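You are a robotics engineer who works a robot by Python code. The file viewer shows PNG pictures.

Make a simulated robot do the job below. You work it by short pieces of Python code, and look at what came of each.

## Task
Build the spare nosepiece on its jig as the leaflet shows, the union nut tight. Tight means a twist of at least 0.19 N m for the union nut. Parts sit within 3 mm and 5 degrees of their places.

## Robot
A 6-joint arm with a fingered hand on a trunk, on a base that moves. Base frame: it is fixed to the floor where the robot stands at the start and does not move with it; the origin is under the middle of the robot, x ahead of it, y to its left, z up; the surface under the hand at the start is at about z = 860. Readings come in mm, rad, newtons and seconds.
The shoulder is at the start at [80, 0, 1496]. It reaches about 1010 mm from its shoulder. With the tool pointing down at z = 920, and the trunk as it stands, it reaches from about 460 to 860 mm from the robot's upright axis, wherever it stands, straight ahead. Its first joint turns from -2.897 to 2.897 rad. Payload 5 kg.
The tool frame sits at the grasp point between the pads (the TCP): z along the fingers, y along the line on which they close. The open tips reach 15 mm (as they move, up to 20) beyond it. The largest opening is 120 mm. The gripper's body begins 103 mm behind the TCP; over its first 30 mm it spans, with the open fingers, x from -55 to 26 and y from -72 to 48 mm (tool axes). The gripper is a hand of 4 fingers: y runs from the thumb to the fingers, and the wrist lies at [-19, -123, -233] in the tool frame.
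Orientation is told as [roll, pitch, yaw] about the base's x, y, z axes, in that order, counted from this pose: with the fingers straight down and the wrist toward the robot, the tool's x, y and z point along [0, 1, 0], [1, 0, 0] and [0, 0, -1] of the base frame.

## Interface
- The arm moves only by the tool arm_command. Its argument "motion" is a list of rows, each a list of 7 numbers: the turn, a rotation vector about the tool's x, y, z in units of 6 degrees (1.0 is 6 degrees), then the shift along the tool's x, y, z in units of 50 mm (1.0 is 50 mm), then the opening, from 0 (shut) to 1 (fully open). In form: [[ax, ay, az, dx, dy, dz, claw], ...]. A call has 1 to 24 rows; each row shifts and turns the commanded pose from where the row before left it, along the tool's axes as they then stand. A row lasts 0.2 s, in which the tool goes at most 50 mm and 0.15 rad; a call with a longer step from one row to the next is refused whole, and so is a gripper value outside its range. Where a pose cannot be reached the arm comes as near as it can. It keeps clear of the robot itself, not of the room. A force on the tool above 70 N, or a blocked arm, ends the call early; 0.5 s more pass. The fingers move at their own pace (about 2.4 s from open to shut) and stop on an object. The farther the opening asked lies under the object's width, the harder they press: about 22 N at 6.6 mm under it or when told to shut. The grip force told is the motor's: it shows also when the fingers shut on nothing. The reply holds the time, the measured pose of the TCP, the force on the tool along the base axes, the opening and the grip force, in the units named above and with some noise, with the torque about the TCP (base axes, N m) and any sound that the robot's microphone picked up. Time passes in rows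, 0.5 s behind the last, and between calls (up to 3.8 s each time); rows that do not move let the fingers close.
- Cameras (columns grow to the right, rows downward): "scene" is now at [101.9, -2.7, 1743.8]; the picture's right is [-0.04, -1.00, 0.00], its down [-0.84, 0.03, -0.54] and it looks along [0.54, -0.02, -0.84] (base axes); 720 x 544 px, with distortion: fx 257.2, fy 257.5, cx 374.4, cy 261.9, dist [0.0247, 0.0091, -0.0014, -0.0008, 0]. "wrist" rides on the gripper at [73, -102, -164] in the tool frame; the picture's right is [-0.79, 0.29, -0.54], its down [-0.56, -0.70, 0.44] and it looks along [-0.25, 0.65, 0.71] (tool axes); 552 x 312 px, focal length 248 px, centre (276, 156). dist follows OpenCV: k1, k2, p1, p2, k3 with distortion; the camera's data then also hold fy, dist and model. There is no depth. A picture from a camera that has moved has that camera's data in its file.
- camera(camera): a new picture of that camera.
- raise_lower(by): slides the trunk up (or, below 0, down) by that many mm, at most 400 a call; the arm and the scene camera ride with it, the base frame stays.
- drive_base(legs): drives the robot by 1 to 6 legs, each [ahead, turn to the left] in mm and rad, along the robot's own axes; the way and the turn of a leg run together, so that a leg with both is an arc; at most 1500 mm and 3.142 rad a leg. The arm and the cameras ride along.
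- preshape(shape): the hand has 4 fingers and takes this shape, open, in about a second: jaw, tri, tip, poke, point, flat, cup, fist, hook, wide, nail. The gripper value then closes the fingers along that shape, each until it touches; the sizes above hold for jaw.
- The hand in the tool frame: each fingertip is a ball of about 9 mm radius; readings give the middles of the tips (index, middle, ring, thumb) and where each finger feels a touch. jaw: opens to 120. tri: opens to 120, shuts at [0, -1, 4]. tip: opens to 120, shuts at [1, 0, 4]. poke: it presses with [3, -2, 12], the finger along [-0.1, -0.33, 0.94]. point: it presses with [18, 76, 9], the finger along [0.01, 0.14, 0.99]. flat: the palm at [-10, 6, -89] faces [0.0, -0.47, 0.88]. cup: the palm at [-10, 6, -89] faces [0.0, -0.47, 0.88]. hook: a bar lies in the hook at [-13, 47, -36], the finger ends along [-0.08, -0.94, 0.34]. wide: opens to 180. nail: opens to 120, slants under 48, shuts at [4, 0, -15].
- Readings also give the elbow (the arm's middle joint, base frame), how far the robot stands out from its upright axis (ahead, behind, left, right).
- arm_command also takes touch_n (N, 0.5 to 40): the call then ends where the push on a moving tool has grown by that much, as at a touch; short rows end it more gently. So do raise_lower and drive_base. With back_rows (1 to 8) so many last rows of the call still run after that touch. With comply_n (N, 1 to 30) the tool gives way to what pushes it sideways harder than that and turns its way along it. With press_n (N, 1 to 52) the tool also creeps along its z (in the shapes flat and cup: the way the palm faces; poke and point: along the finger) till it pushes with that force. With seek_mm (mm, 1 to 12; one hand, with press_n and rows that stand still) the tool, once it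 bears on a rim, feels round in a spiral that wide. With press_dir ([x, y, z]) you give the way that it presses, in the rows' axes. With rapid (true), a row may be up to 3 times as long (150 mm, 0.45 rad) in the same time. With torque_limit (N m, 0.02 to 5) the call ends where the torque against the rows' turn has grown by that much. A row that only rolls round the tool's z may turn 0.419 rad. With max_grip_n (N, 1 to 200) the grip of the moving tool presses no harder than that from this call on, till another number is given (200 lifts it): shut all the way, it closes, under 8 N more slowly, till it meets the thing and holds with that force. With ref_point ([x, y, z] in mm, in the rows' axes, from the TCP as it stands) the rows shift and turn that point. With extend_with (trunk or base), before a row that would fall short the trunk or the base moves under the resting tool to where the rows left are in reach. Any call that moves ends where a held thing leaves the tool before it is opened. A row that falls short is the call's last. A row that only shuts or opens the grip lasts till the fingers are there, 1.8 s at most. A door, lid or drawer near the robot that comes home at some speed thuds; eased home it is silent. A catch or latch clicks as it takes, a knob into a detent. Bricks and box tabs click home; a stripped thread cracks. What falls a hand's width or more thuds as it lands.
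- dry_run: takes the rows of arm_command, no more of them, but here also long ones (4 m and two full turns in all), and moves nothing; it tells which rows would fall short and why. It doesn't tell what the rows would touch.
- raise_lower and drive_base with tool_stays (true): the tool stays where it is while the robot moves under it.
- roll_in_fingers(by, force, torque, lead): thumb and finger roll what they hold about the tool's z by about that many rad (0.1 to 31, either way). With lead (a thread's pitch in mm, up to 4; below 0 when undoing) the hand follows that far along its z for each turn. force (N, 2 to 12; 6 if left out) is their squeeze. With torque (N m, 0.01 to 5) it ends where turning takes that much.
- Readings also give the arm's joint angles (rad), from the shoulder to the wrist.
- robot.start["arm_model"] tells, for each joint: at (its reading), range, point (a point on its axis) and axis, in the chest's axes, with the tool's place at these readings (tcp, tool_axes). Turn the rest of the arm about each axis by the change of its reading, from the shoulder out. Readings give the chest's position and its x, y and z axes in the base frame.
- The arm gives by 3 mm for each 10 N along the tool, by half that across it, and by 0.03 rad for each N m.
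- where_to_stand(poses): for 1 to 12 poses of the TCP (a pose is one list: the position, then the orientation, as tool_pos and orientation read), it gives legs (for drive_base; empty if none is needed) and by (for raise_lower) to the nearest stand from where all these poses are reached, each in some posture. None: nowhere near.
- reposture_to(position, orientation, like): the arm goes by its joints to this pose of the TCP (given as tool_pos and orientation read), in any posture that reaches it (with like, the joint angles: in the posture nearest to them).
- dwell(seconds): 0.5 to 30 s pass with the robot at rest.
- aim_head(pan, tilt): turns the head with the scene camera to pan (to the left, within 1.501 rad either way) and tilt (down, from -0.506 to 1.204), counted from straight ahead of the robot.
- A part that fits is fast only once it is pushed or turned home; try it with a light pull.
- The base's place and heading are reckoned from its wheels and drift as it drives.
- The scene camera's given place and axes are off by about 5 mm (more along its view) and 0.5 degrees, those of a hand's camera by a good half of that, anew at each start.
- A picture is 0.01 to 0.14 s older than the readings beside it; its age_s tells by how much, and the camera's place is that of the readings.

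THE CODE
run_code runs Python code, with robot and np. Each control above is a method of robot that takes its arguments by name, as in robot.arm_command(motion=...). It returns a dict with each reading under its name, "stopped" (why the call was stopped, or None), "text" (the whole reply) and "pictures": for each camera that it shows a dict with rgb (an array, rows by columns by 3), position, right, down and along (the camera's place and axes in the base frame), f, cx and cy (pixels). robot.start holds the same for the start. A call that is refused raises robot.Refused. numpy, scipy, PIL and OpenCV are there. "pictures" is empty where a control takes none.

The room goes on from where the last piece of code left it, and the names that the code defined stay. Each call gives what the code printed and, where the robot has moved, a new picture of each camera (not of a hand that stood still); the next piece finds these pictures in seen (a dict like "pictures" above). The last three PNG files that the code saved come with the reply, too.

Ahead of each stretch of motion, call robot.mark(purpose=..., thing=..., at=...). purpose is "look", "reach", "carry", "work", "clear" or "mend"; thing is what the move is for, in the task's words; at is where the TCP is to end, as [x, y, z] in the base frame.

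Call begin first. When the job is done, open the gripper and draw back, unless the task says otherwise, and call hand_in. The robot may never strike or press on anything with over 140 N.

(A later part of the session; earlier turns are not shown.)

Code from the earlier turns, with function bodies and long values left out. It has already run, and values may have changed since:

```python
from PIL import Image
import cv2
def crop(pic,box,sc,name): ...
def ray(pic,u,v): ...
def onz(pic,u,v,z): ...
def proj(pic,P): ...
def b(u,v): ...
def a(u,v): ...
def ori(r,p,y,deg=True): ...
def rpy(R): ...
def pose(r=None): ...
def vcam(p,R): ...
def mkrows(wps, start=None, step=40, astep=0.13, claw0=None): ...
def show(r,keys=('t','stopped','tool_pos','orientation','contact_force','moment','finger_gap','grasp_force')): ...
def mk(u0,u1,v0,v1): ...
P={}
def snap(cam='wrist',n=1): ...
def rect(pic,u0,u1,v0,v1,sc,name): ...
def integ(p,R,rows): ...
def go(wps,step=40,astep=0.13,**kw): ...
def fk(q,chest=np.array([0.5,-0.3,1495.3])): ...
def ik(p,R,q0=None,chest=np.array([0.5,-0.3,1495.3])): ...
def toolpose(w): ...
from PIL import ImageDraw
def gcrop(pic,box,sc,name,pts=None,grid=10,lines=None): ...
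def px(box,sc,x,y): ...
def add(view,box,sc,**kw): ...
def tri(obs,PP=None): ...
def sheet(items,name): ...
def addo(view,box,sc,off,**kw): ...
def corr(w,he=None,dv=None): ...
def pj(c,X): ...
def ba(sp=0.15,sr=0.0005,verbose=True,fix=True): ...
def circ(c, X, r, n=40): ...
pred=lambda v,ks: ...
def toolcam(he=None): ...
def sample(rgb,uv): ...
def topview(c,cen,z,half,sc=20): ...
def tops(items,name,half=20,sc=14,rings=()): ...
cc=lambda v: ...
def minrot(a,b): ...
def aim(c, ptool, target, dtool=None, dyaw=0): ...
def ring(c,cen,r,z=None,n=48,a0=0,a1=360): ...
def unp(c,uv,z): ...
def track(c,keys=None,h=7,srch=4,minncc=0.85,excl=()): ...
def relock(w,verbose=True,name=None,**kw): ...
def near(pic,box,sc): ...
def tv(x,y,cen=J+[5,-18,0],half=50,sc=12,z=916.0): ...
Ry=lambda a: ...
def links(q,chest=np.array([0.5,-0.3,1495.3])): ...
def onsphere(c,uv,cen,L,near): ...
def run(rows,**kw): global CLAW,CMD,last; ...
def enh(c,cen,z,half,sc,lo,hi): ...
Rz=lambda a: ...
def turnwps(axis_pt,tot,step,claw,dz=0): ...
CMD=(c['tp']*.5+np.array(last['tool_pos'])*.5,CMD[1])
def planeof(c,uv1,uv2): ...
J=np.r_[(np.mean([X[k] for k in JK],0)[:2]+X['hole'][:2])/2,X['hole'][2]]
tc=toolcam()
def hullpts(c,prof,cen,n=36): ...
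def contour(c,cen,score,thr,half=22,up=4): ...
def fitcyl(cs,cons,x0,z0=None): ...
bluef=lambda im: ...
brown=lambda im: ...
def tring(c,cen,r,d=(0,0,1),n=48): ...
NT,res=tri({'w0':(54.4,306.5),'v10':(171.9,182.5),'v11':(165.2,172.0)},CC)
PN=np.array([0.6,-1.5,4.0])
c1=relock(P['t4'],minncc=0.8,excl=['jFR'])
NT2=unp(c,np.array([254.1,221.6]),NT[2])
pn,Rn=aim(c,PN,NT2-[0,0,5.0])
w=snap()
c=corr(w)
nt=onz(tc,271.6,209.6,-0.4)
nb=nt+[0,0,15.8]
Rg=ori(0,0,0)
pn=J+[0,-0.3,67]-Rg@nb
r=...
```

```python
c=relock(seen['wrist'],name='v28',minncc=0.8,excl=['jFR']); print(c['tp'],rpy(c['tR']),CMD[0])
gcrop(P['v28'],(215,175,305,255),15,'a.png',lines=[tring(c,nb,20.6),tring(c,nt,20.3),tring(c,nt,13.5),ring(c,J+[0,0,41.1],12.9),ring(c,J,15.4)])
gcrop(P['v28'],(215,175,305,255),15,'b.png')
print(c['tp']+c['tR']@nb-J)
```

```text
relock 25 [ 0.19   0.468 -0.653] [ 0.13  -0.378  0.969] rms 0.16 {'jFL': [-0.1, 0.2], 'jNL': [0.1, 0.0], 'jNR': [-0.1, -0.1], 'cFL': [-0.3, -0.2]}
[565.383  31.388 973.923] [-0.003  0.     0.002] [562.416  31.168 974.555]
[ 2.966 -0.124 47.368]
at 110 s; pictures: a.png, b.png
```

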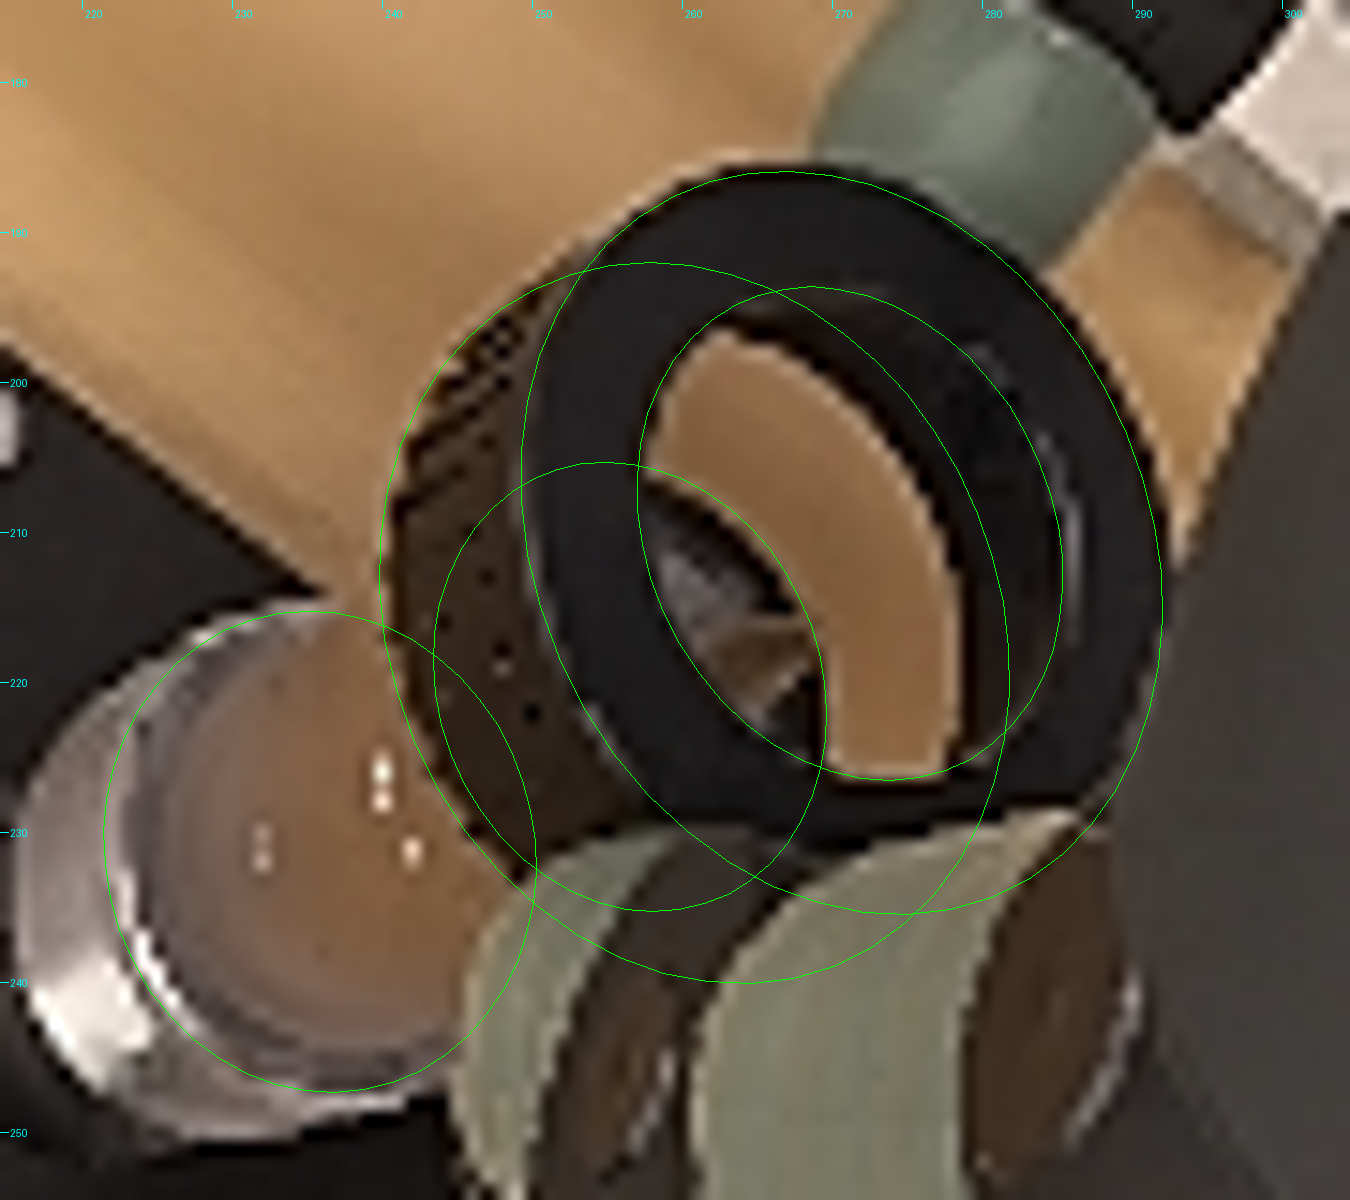

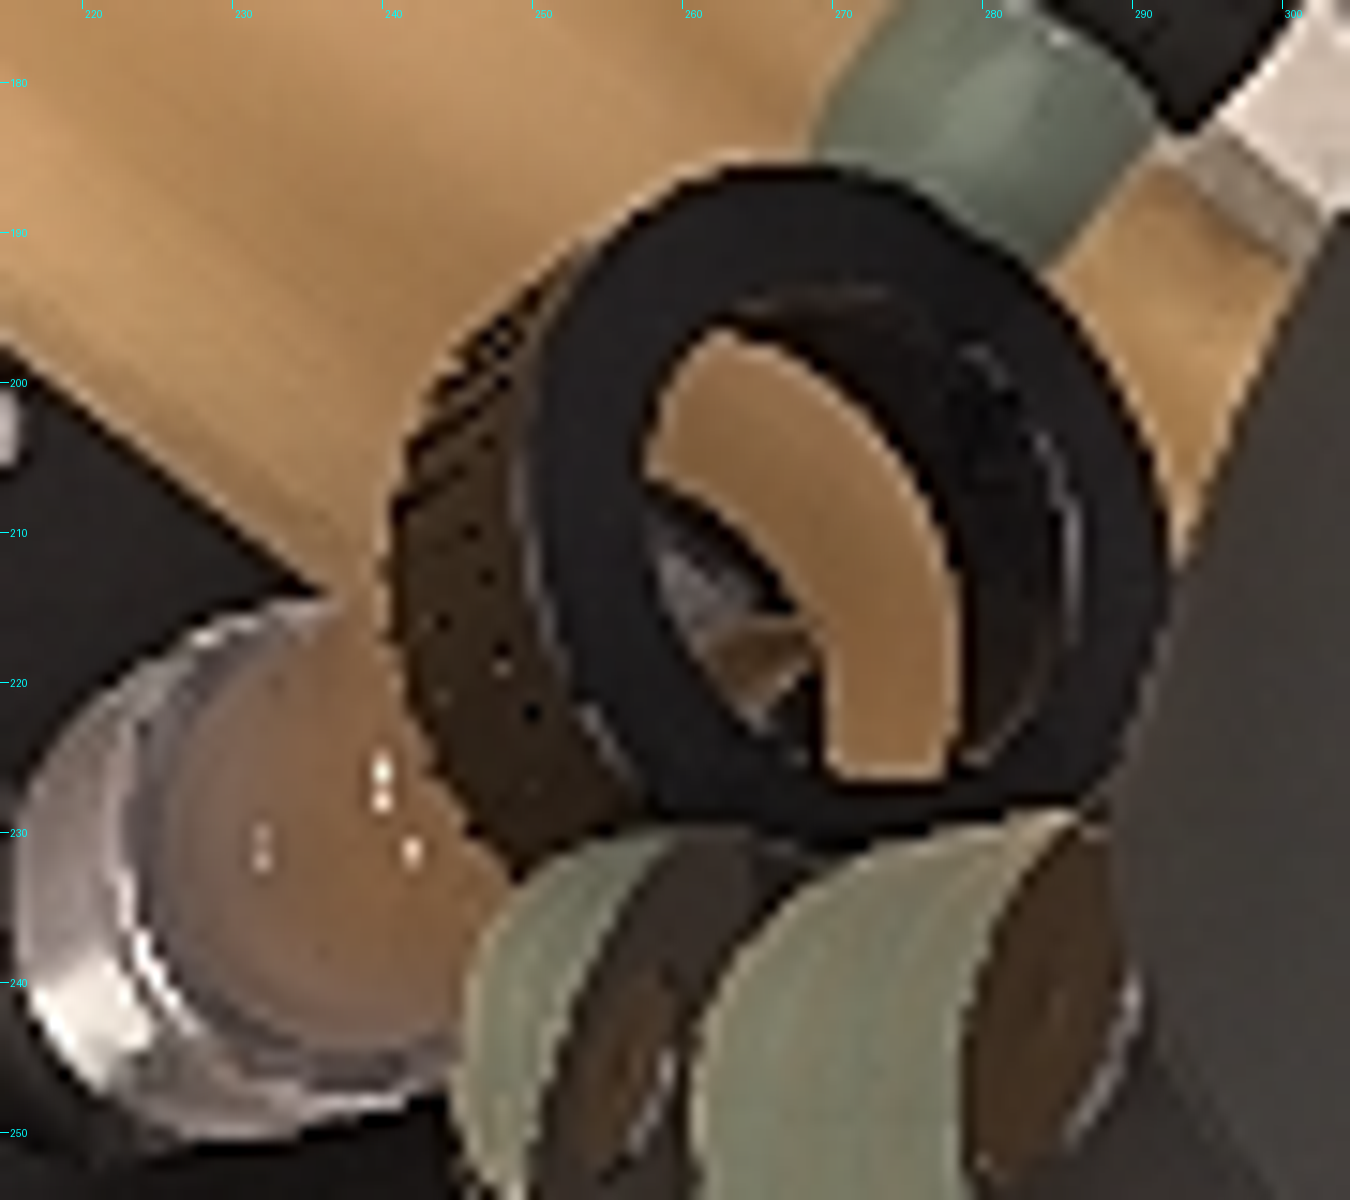

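```python
nt=np.array([-0.3,-1.4,-0.4]); nb=nt+[0,0,15.8]
p1,Rn=aim(c,nb,J+[-0.2,-0.2,43]); p2,_=aim(c,nb,J+[-0.2,-0.2,32])
r=go([(p1,Rn,0,2.5),(p2,Rn,0,3.5)],touch_n=2.5)
```

```text
{'t': 111.6, 'stopped': None, 'tool_pos': [561.4, 29.7, 960.2], 'orientation': [-0.002, 0.0, 0.0], 'contact_force': [0.4, -1.2, -0.9], 'moment': [0.01, -0.02, 0.0], 'finger_gap': 36.6, 'grasp_force': 7.7}
at 112 s; pictures: scene, wrist
```

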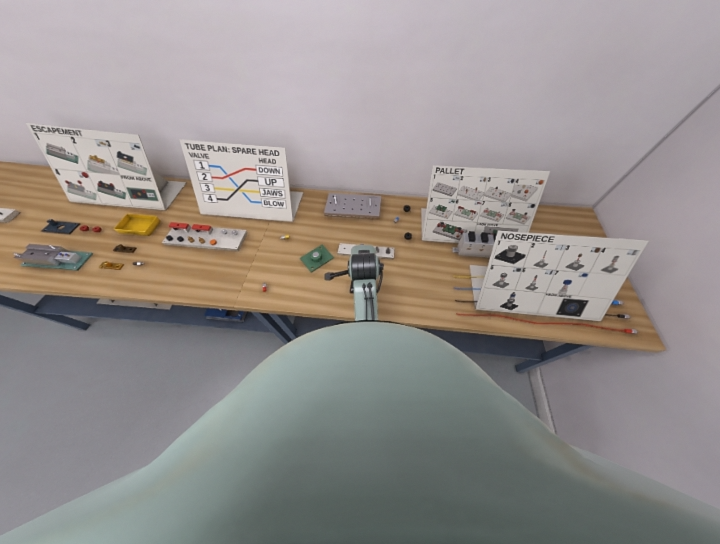

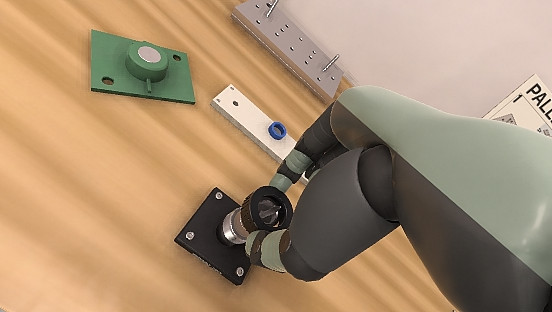

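```python
c=relock(seen['wrist'],name='v29',minncc=0.8,excl=['jFR']); print(c['tp'],rpy(c['tR']),CMD[0])
gcrop(P['v29'],(215,175,305,255),15,'a.png',lines=[tring(c,nt,13.6),ring(c,J+[0,0,41.1],12.9),ring(c,J,15.4)])
print(c['tp']+c['tR']@nb-J)
```

```text
relock 24 [ 0.872 -0.008  0.12 ] [-0.248 -0.592  0.362] rms 0.16 {'jFL': [0.0, 0.0], 'jNL': [0.1, 0.0], 'jNR': [-0.1, -0.1], 'cFL': [-0.2, -0.2]}
[560.886  30.786 959.506] [-0.001 -0.001  0.002] [559.17   31.298 959.186]
[-1.44  -0.909 32.951]
at 112 s; pictures: a.png
```

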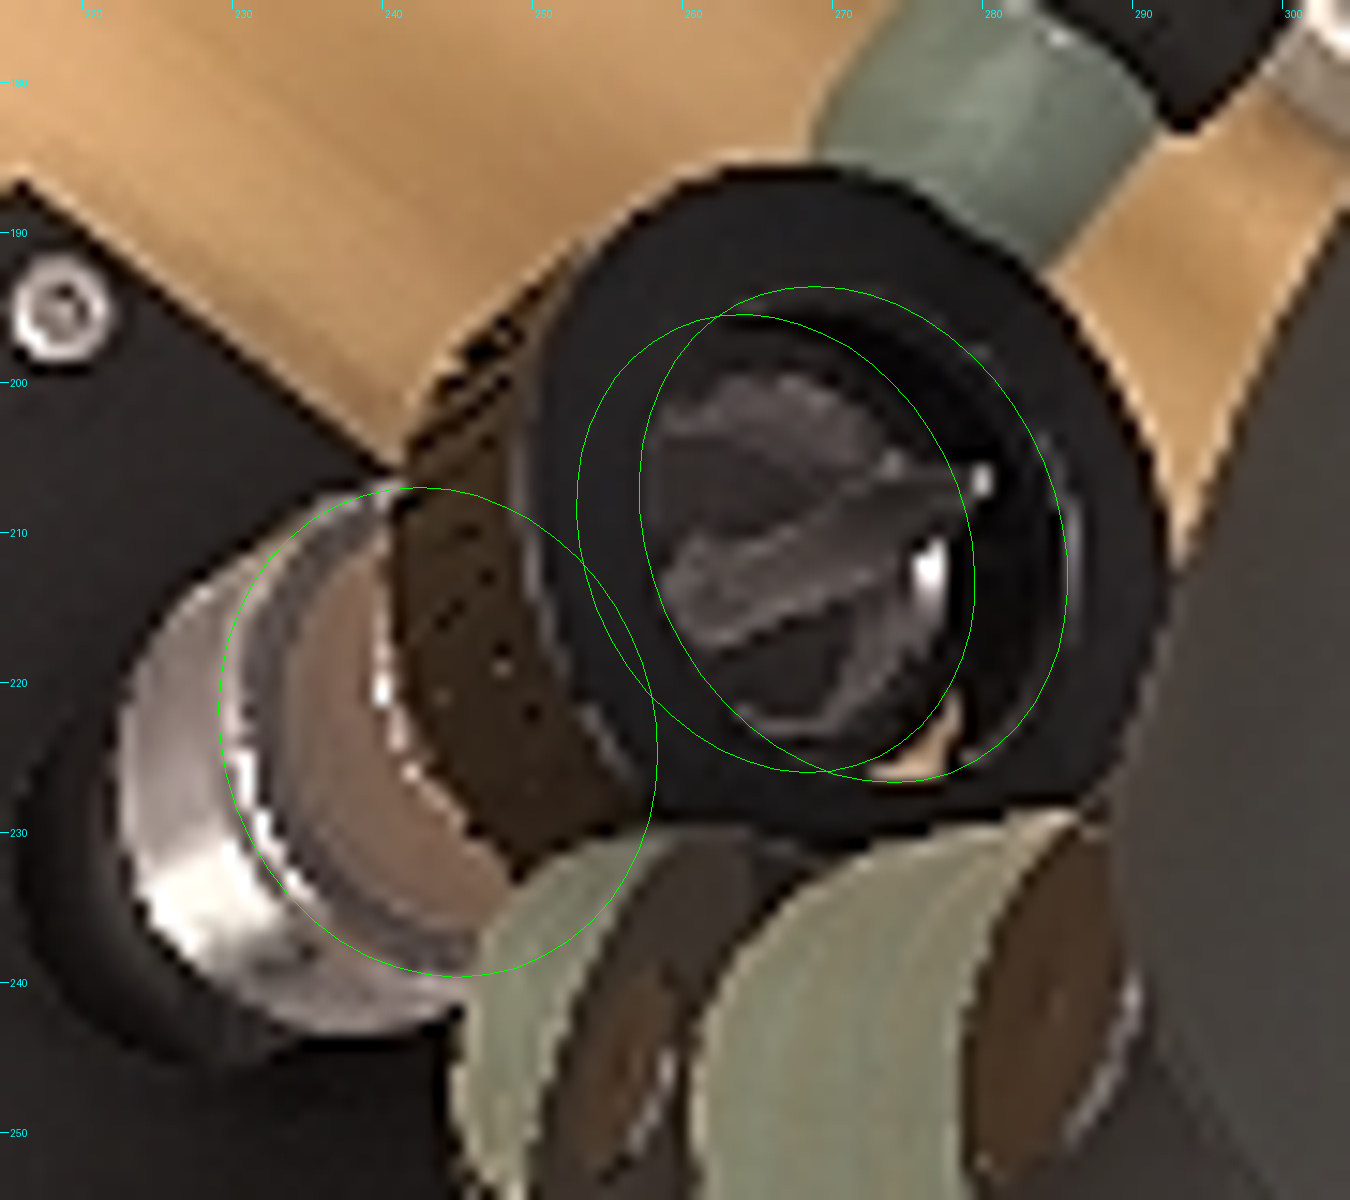

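```python
p1=CMD[0]+[1.2,0.5,-2]
r=go([(p1,None,0,2),(p1+[0,0,-7],None,0,1.4),(p1+[0,0,-26],None,0,3.2),(p1+[0,0,-40],None,0,1.3)],touch_n=2.5); print(r['text'])
w=snap(); c=relock(w,minncc=0.8,excl=['jFR']); print(c['tp']+c['tR']@nb-J,CMD[0])
gcrop(w,(225,165,325,255),14,'a.png',lines=[tring(c,nt,20.4),tring(c,nb,20.6),ring(c,J+[0,0,41.1],12.9)])
```

```text
stopped in row 21: the force on the tool changed by as much as was asked; the commanded pose now lies on the row's line, as far along as the tool got
{'t': 116.4, 'stopped': "stopped in row 21: the force on the tool changed by as much as was asked; the commanded pose now lies on the row's line, as far along as the tool got", 'tool_pos': [562.0, 31.3, 921.5], 'orientation': [-0.002, 0.0, 0.001], 'contact_force': [0.2, 0.5, -2.2], 'moment': [0.0, 0.0, 0.0], 'finger_gap': 36.5, 'grasp_force': 7.7}
t: 116.4
tool_pos: [562.0, 31.3, 921.5]
orientation: [-0.002, 0.0, 0.001]
contact_force: [0.2, 0.5, -2.2]
moment: [0.0, 0.0, 0.0]
finger_gap: 36.5
grasp_force: 7.7
shape: tip
fingertips: [[0.3, 26.7, 5.5], [-11.0, -2.8, -68.1], [-33.2, -4.9, -78.0], [0.2, -29.2, 2.4]]
touch: [[-1.3, 19.9, 4.6], -, -, [0.7, -21.6, 3.0]]
joint angles: [-0.033, -0.035, 0.0, 1.92, -0.023, -1.239, 0.031]
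elbow: [103.3, 2.3, 1088.5]
joints allow a turn about the tool's z of: [1.571, -1.92]
trunk travel left (down, up): [-775.0, 65.0]
robot x, y, heading: [0.1, -1.3, -0.001]
stands out: [620.0, 296.0, 338.0, 338.0]
chest position: [0.6, -0.2, 1496.2]
chest axes: [[1.0, 0.0, -0.0003], [0.0, 1.0, -0.0001], [0.0003, 0.0001, 1.0]]
head pan, tilt: [-0.04, 0.998]
stopped in row 21: the force on the tool changed by as much as was asked; the commanded pose now lies on the row's line, as far along as the tool got
relock 20 [ 0.379  0.053 -0.133] [ 0.23  -0.787  0.158] rms 0.27 {'jFL': [-0.0, -0.0], 'jNL': [0.1, 0.2], 'cFL': [-0.5, -0.0], 'gc': [0.8, 1.0]}
[ 0.045 -0.235 -4.834] [560.37   31.798 921.513]
at 116 s; pictures: scene, wrist, a.png
```

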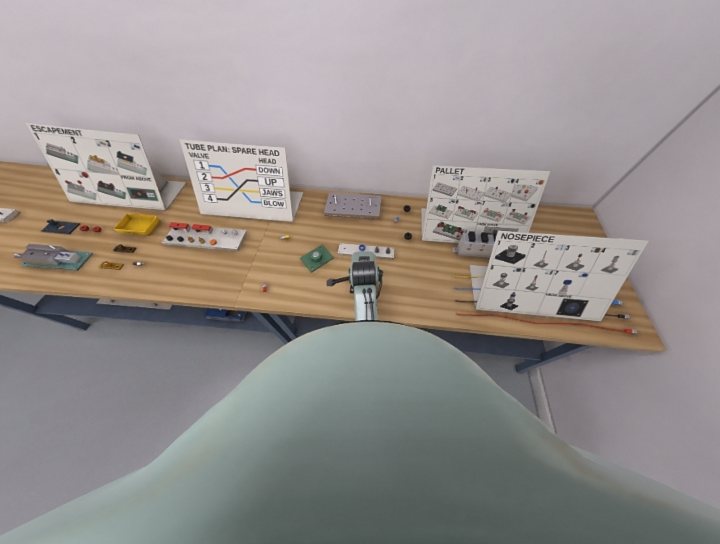

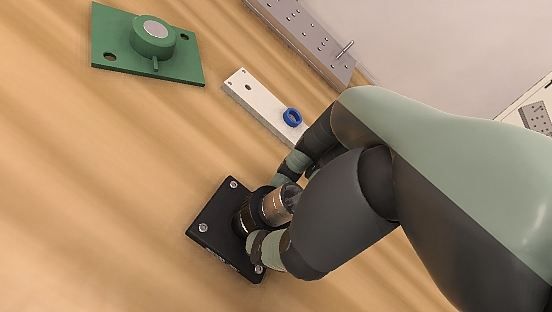

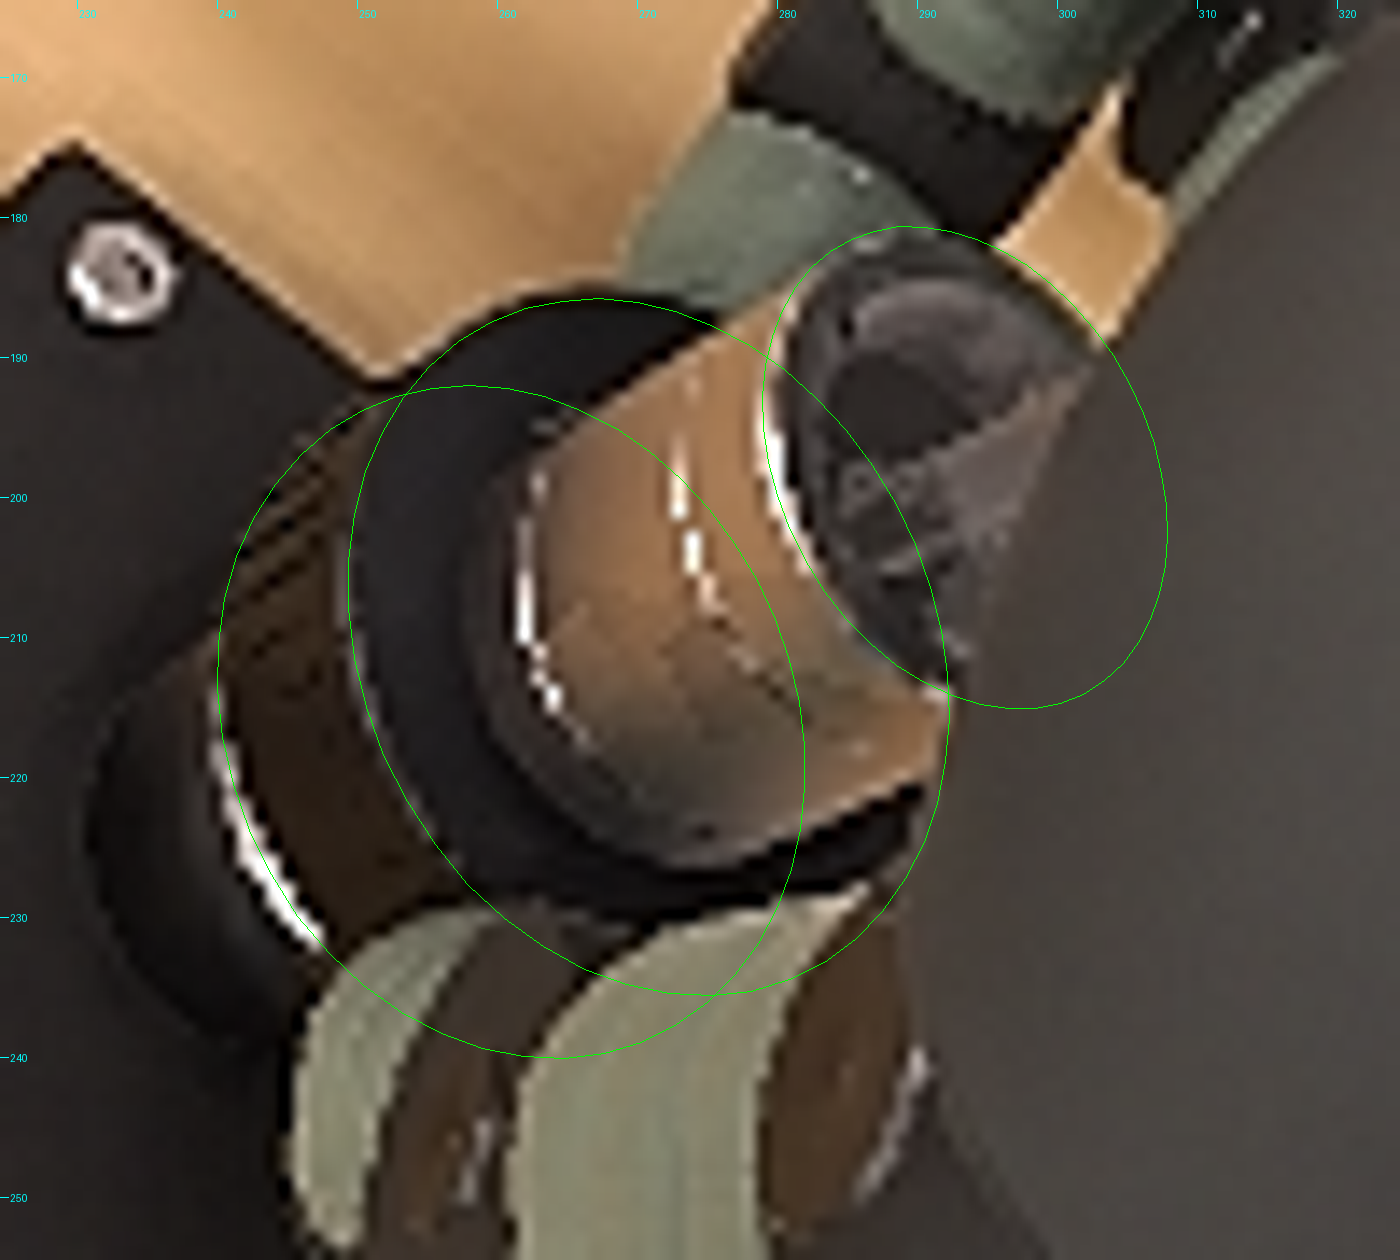

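```python
P['n0']=seen['wrist']
robot.mark(purpose='work',thing='union nut',at=(CMD[0]-[0,0,5]).tolist())
r=robot.roll_in_fingers(by=6.3,force=6,torque=0.26,lead=1.5); last=r; print(r['text'])
```

```text
t: 136.9
tool_pos: [561.7, 29.5, 922.5]
orientation: [-0.002, 0.0, 0.0]
contact_force: [-0.6, -0.2, 2.5]
moment: [0.0, -0.04, 0.02]
finger_gap: 41.5
grasp_force: 0.0
shape: tip
fingertips: [[10.2, 29.7, 4.6], [-10.3, -2.9, -61.9], [-33.0, -7.8, -69.7], [-8.9, -31.2, 3.5]]
touch: [-, [-9.4, 7.4, -31.7], -, -]
joint angles: [-0.031, -0.038, 0.0, 1.918, -0.023, -1.234, 0.031]
elbow: [104.4, 2.6, 1088.6]
trunk travel left (down, up): [-775.0, 65.0]
robot x, y, heading: [0.1, -1.3, -0.001]
stands out: [622.0, 296.0, 338.0, 338.0]
chest position: [0.0, -0.5, 1496.2]
chest axes: [[1.0, -0.0001, 0.0001], [0.0001, 1.0, 0.0001], [-0.0001, -0.0001, 1.0]]
head pan, tilt: [-0.04, 0.998]
fingers rolled: 6.283
strokes: 10
at 137 s; pictures: scene, wrist
```

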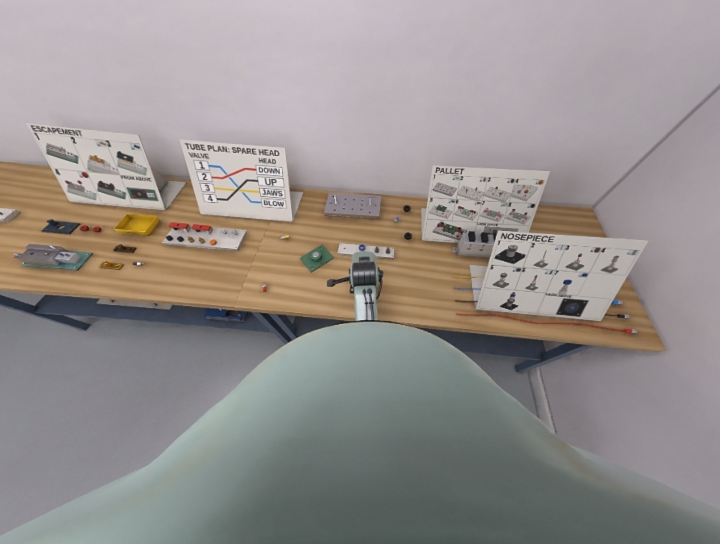

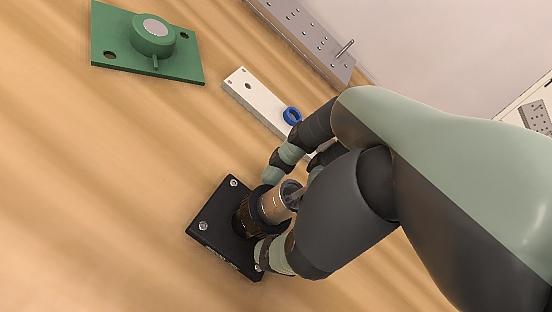

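```python
P['n1']=seen['wrist']
def nutview(w,name,zs=(11,),bx=(222,170,312,250)):
    c=relock(w,minncc=0.8,excl=['jFR'],verbose=False); print('hand',c['tp'])
    return c,gcrop(w,bx,9,name,lines=[ring(c,J+[0,0,z],20.4) for z in zs]+[ring(c,J+[0,0,z-15.8],20.6,a0=60,a1=220) for z in zs])
def nutz(w,c=None):
    # heights of the nut's far top edge and near bottom edge from the profile along the view's azimuth
    c=c or relock(w,minncc=0.8,excl=['jFR'],verbose=False)
    az=np.degrees(np.arctan2(*(c['position']-J)[1::-1]))
    zs=np.arange(-20,22,0.1); out=[]
    t=np.radians(az+np.linspace(-45,5,26))
    Xs=np.stack([J[0]+20.5*np.cos(t)[None]+0*zs[:,None],J[1]+20.5*np.sin(t)[None]+0*zs[:,None],J[2]+zs[:,None]+0*t[None]],-1)
    im=sample(w['rgb'],pj(c,Xs.reshape(-1,3)).reshape(len(zs),-1,2))
    return zs,im
c0,i0=nutview(P['n0'],None); c1,i1=nutview(P['n1'],None)
S=Image.new('RGB',(1620,720)); S.paste(i0,(0,0)); S.paste(i1,(810,0)); S.save('a.png')
def strips(ws,name):
    ims=[]
    for w in ws:
        zs,im=nutz(w); ims.append(cv2.resize((im[::-1]*2.2).clip(0,255).astype(np.uint8),(260,840),interpolation=cv2.INTER_LINEAR))
    S=Image.fromarray(np.hstack(ims)); d=ImageDraw.Draw(S)
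    for z in range(-20,22,2): y=(22-z)*20; d.line([0,y,12,y],fill='cyan'); d.text((14,y-5),str(z),fill='cyan')
    S.save(name)
strips([P['n0'],P['n1']],'b.png')
```

```text
hand [562.375  31.461 921.717]
hand [561.261  30.545 920.679]
at 137 s; pictures: a.png, b.png
```

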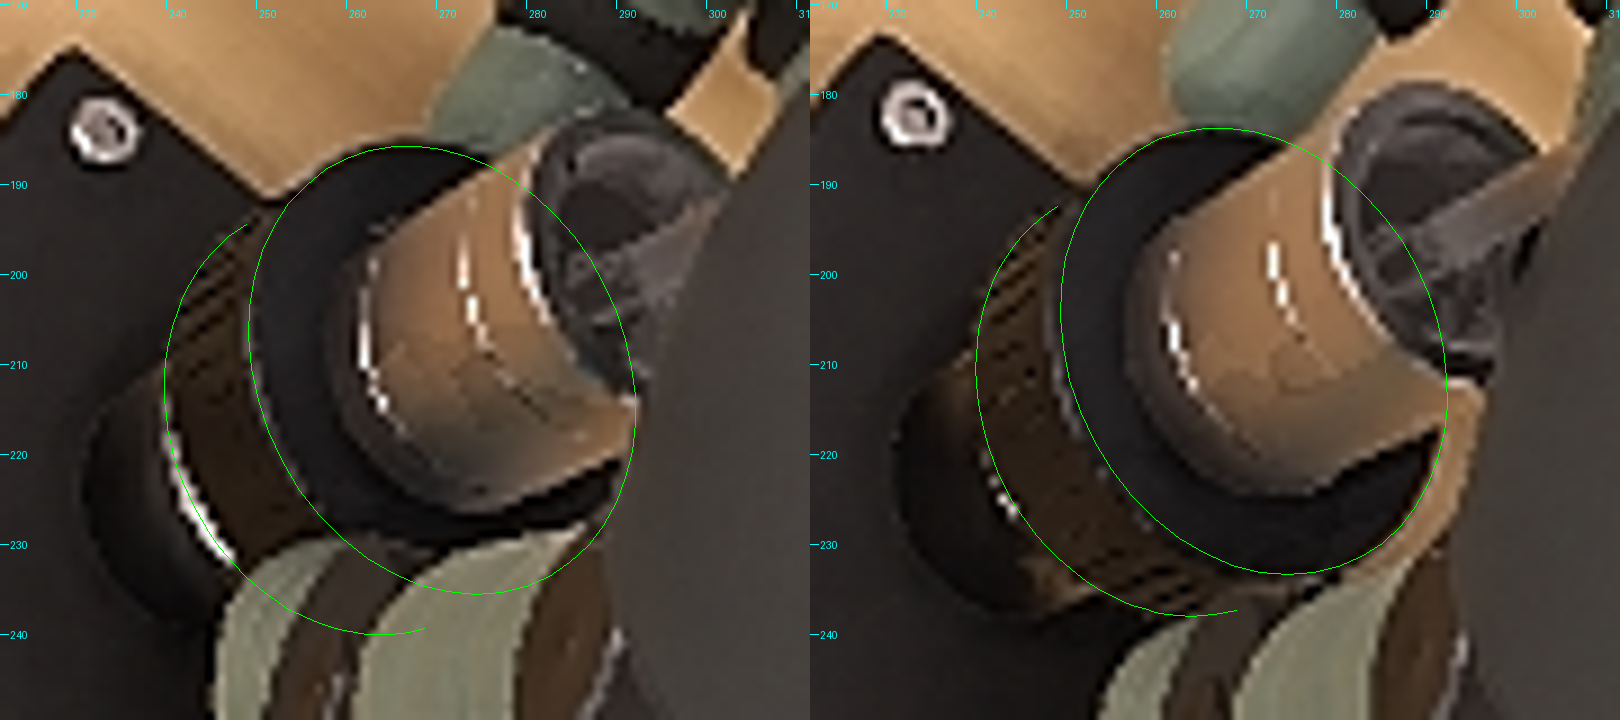

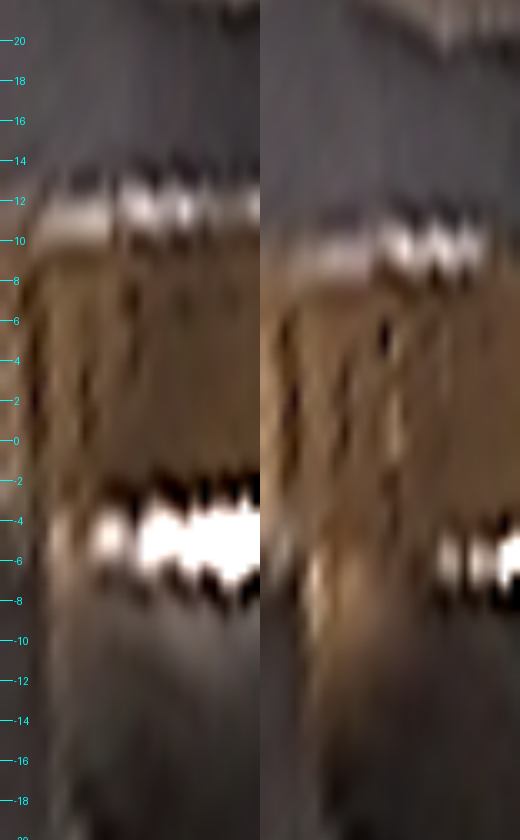

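```python
r=robot.roll_in_fingers(by=15,force=7,torque=0.26,lead=1.6); last=r; print(r['text'])
```

```text
t: 188.7
tool_pos: [562.9, 30.2, 918.4]
orientation: [0.0, -0.002, 0.0]
contact_force: [1.3, -3.4, 5.4]
mean force: [-1.17, -0.6, 3.85]
moment: [0.02, -0.03, -0.01]
finger_gap: 37.0
grasp_force: 0.0
shape: tip
fingertips: [[11.9, 29.7, 5.6], [-12.0, -3.2, -62.1], [-33.0, -7.8, -69.7], [-14.5, -27.0, 4.0]]
touch: [-, [-9.0, 4.9, -32.8], -, -]
joint angles: [-0.03, -0.038, 0.0, 1.913, -0.019, -1.229, 0.03]
elbow: [104.4, 2.6, 1088.6]
trunk travel left (down, up): [-775.0, 65.0]
robot x, y, heading: [0.1, -1.3, -0.001]
stands out: [623.0, 296.0, 338.0, 338.0]
chest position: [-0.1, -1.0, 1496.2]
chest axes: [[1.0, -0.0001, 0.0002], [0.0001, 1.0, 0.0004], [-0.0002, -0.0004, 1.0]]
head pan, tilt: [-0.04, 0.998]
fingers rolled: 14.975
strokes: 25
at 189 s; pictures: scene, wrist
```

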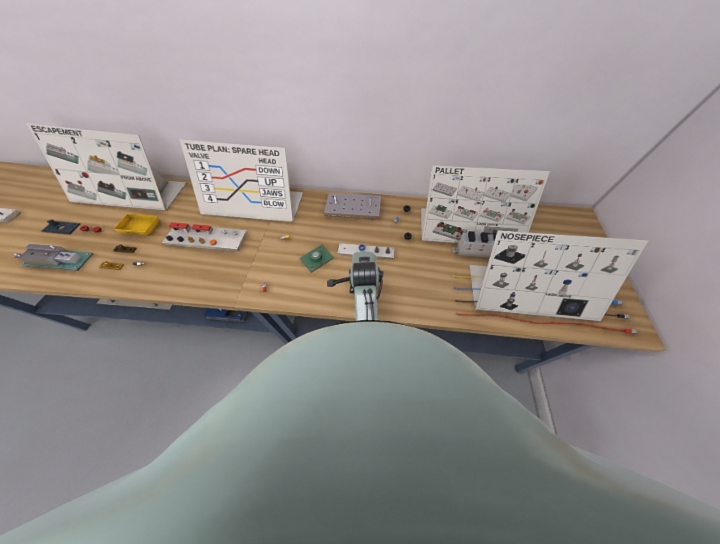

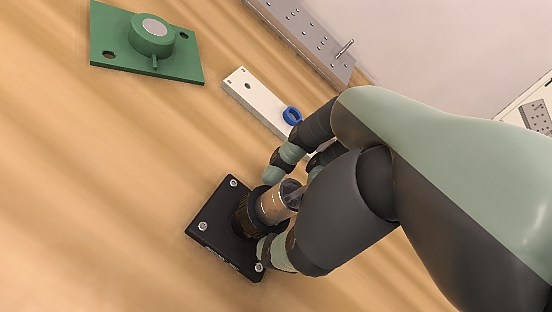

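```python
P['n2']=seen['wrist']
c2,i2=nutview(P['n2'],'a.png',zs=(6.5,)); strips([P['n0'],P['n1'],P['n2']],'b.png'); print(rpy(c2['tR']))
```

```text
hand [561.809  30.153 919.875]
[ 0.    -0.003  0.001]
at 189 s; pictures: a.png, b.png
```

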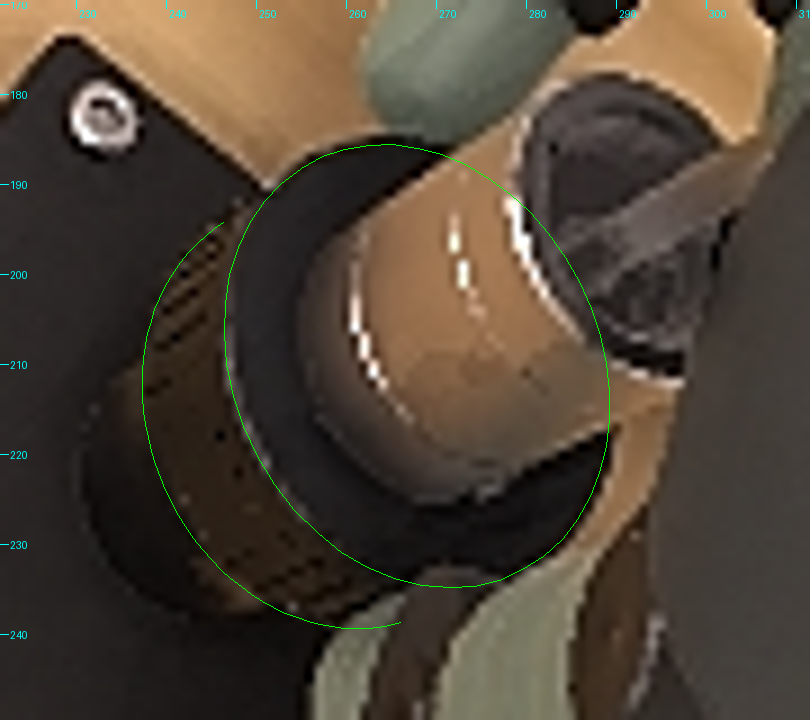

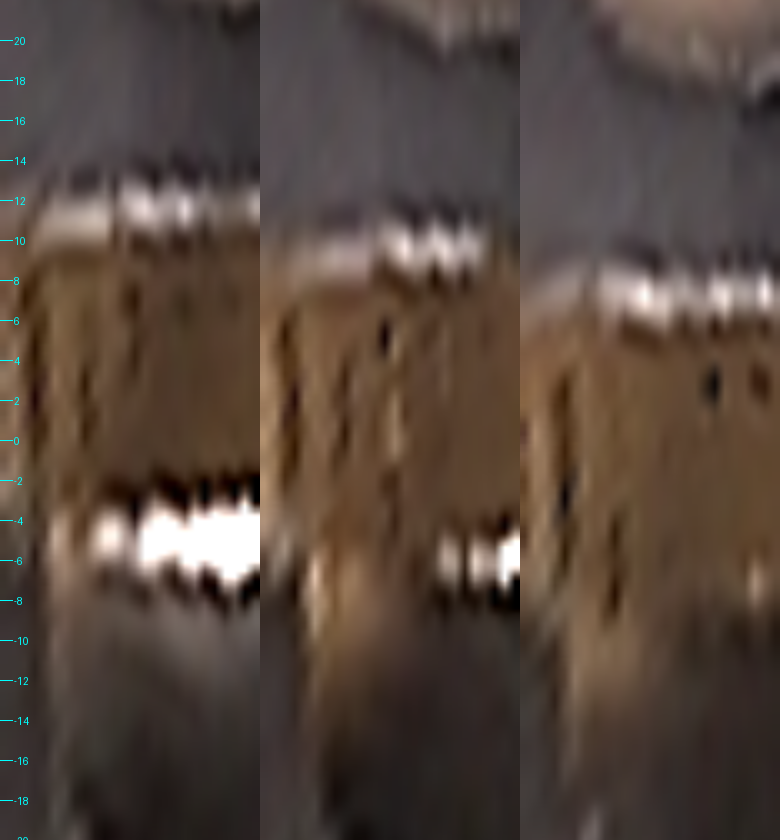

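```python
CMD=(c2['tp']+[-0.8,0.3,-0.5],ori(0,0,0)); CLAW=0.42
r=run([[0,0,0,0,0,0,0.42],[0,0,0,0,0,0,0.42]],max_grip_n=14); show(r); print(r['fingertips'],r.get('touch'))
r=go([(CMD[0]+[0.3,0.6,-2.5],None,0.40,1.5),(CMD[0]+[0.3,0.6,-2.5],None,0.0)]); print(r['text'])
```

```text
{'t': 190.0, 'stopped': None, 'tool_pos': [562.1, 30.3, 925.2], 'orientation': [-0.004, -0.008, 0.001], 'contact_force': [-0.6, -1.3, 7.0], 'moment': [-0.03, -0.04, 0.0], 'finger_gap': 48.7, 'grasp_force': 0.1}
[[0.5, 33.9, 5.5], [-11.7, -3.7, -55.2], [-33.5, -9.2, -66.4], [0.2, -35.0, 4.5]] [None, [-9.9, 2.5, -27.6], None, None]
{'t': 191.6, 'stopped': None, 'tool_pos': [563.9, 30.6, 920.5], 'orientation': [0.0, -0.004, -0.003], 'contact_force': [2.4, -4.6, 7.0], 'moment': [0.05, 0.05, -0.05], 'finger_gap': 37.5, 'grasp_force': 13.9}
t: 191.6
tool_pos: [563.9, 30.6, 920.5]
orientation: [0.0, -0.004, -0.003]
contact_force: [2.4, -4.6, 7.0]
moment: [0.05, 0.05, -0.05]
finger_gap: 37.5
grasp_force: 13.9
shape: tip
fingertips: [[0.3, 26.0, 4.2], [-12.2, -3.5, -61.2], [-32.9, -8.5, -68.6], [-0.1, -28.1, 2.9]]
touch: [[1.0, 19.0, 4.2], [-9.2, 4.1, -31.6], -, [-0.4, -22.5, 2.9]]
joint angles: [-0.033, -0.037, 0.0, 1.911, -0.023, -1.227, 0.033]
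elbow: [107.6, -4.5, 1087.2]
joints allow a turn about the tool's z of: [1.745, -1.92]
trunk travel left (down, up): [-775.0, 65.0]
robot x, y, heading: [0.1, -1.3, -0.001]
stands out: [620.0, 296.0, 338.0, 338.0]
chest position: [-1.0, -1.1, 1494.8]
chest axes: [[1.0, 0.0, 0.0001], [0.0, 1.0, 0.0006], [-0.0001, -0.0006, 1.0]]
head pan, tilt: [-0.04, 0.998]
at 192 s; pictures: scene, wrist
```

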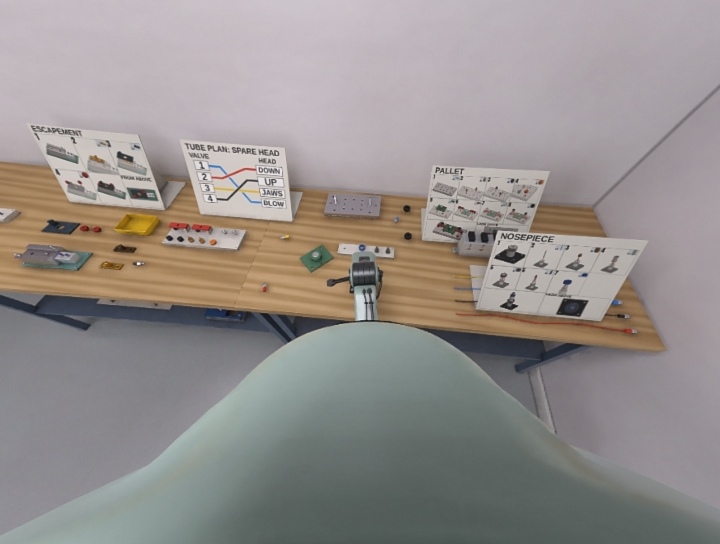

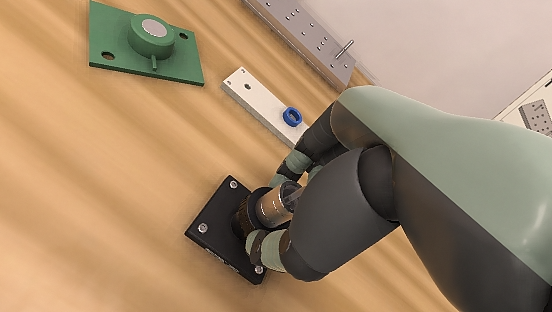

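```python
robot.mark(purpose='mend',thing='union nut',at=[561,31,975])
r=go([(CMD[0]+[0,0,3],None,0.38),(CMD[0]+[0,0,8],None,0.45),(CMD[0]+[0,0,30],None,0.5,12),(np.array([561,31,975.]),ori(0,0,30),0.6,10)])
last=robot.preshape(shape='tri'); CLAW=1.0; print(last['text'])
```

```text
{'t': 194.1, 'stopped': None, 'tool_pos': [563.5, 31.3, 974.0], 'orientation': [0.001, 0.001, 0.521], 'contact_force': [0.4, 0.8, -0.4], 'moment': [0.01, 0.04, -0.02], 'finger_gap': 69.2, 'grasp_force': 0.0}
t: 195.0
tool_pos: [563.1, 31.4, 974.2]
orientation: [0.003, 0.001, 0.52]
contact_force: [-0.1, -0.2, -1.4]
moment: [0.02, 0.04, 0.01]
finger_gap: 116.3
grasp_force: 0.2
shape: tri
fingertips: [[11.1, 66.4, 5.1], [-11.3, 62.7, 5.5], [-32.9, -8.7, -66.0], [0.9, -68.9, 2.7]]
joint angles: [0.122, 0.07, 0.0, 1.958, 0.37, -1.494, -0.567]
elbow: [145.3, -7.2, 1092.0]
trunk travel left (down, up): [-775.0, 65.0]
robot x, y, heading: [0.1, -1.3, -0.001]
stands out: [651.0, 296.0, 338.0, 338.0]
chest position: [-0.3, -0.9, 1495.6]
chest axes: [[1.0, 0.0, 0.0], [0.0, 1.0, 0.0], [0.0, 0.0, 1.0]]
head pan, tilt: [-0.04, 0.998]
at 195 s; pictures: scene, wrist
```

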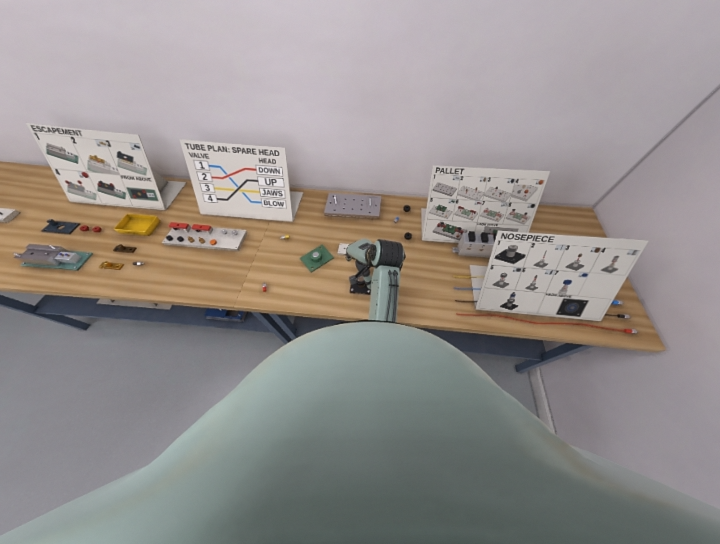

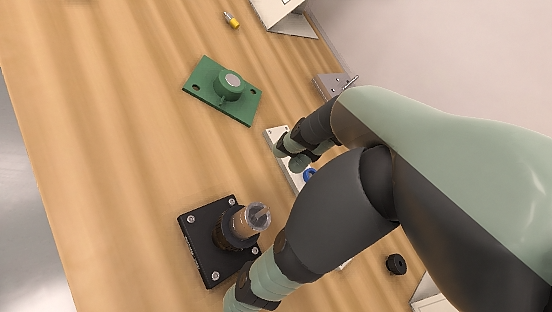

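```python
c=relock(seen['wrist'],name='v30',minncc=0.8,excl=['jFR']); print(c['tp'],rpy(c['tR']),CMD[0])
gcrop(P['v30'],(205,180,295,260),12,'a.png',lines=[ring(c,J+[0,0,6.8],20.4),ring(c,J+[0,0,41.1],12.9)])
robot.mark(purpose='reach',thing='union nut',at=(J+[0,0,3.5]).tolist())
PT3=np.array([0.3,-0.6,4.0])
pn,Rn=aim(c,PT3,J+[0,0,-0.5],dyaw=15); pn=pn*0.6+0.4*(J+[0,0,-0.5]-Rn@PT3)
r=go([(pn+[0,0,20],Rn,0.5,8),(pn,Rn,0.44,5)],touch_n=4); print(r['fingertips'],r.get('touch'))
r=run([[0,0,0,0,0,0,0.0]],max_grip_n=15); print(r['text'])
```

```text
relock 12 [ 0.219 -1.678 -1.11 ] [-0.344  0.318 -0.274] rms 0.16 {'jFL': [0.2, 0.0], 'jNL': [-0.0, -0.0], 'jNR': [-0.1, -0.2], 'cFL': [-0.0, 0.1]}
[561.472  31.688 973.851] [0.002 0.003 0.522] [561.  31. 975.]
{'t': 197.8, 'stopped': None, 'tool_pos': [562.5, 31.5, 914.3], 'orientation': [-0.004, 0.0, 0.783], 'contact_force': [-0.3, -0.6, -0.1], 'moment': [0.01, 0.02, -0.01], 'finger_gap': 53.7, 'grasp_force': 0.1}
[[10.6, 35.8, 5.8], [-12.1, 35.3, 4.7], [-32.5, -8.4, -65.1], [1.0, -37.3, 3.7]] None
t: 199.1
tool_pos: [562.3, 31.4, 913.8]
orientation: [-0.004, 0.0, 0.783]
contact_force: [0.7, -0.2, -0.8]
mean force: [0.24, 0.16, 0.15]
moment: [0.05, -0.01, 0.03]
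finger_gap: 36.0
grasp_force: 13.8
shape: tri
fingertips: [[11.6, 25.8, 4.9], [-12.5, 24.7, 3.2], [-32.8, -8.2, -68.6], [-0.7, -28.3, 2.8]]
touch: [[7.7, 19.9, 5.0], [-9.0, 17.6, 3.9], -, [0.6, -20.7, 2.3]]
joint angles: [0.166, 0.091, 0.0, 1.749, 0.515, -1.442, -0.913]
elbow: [152.6, -9.9, 1092.4]
joints allow a turn about the tool's z of: [2.443, -1.222]
trunk travel left (down, up): [-775.0, 65.0]
robot x, y, heading: [0.1, -1.3, -0.001]
stands out: [631.0, 296.0, 338.0, 338.0]
chest position: [-0.1, -1.0, 1495.6]
chest axes: [[1.0, 0.0, -0.0001], [0.0, 1.0, 0.0001], [0.0001, -0.0001, 1.0]]
head pan, tilt: [-0.04, 0.998]
at 199 s; pictures: scene, wrist, a.png
```

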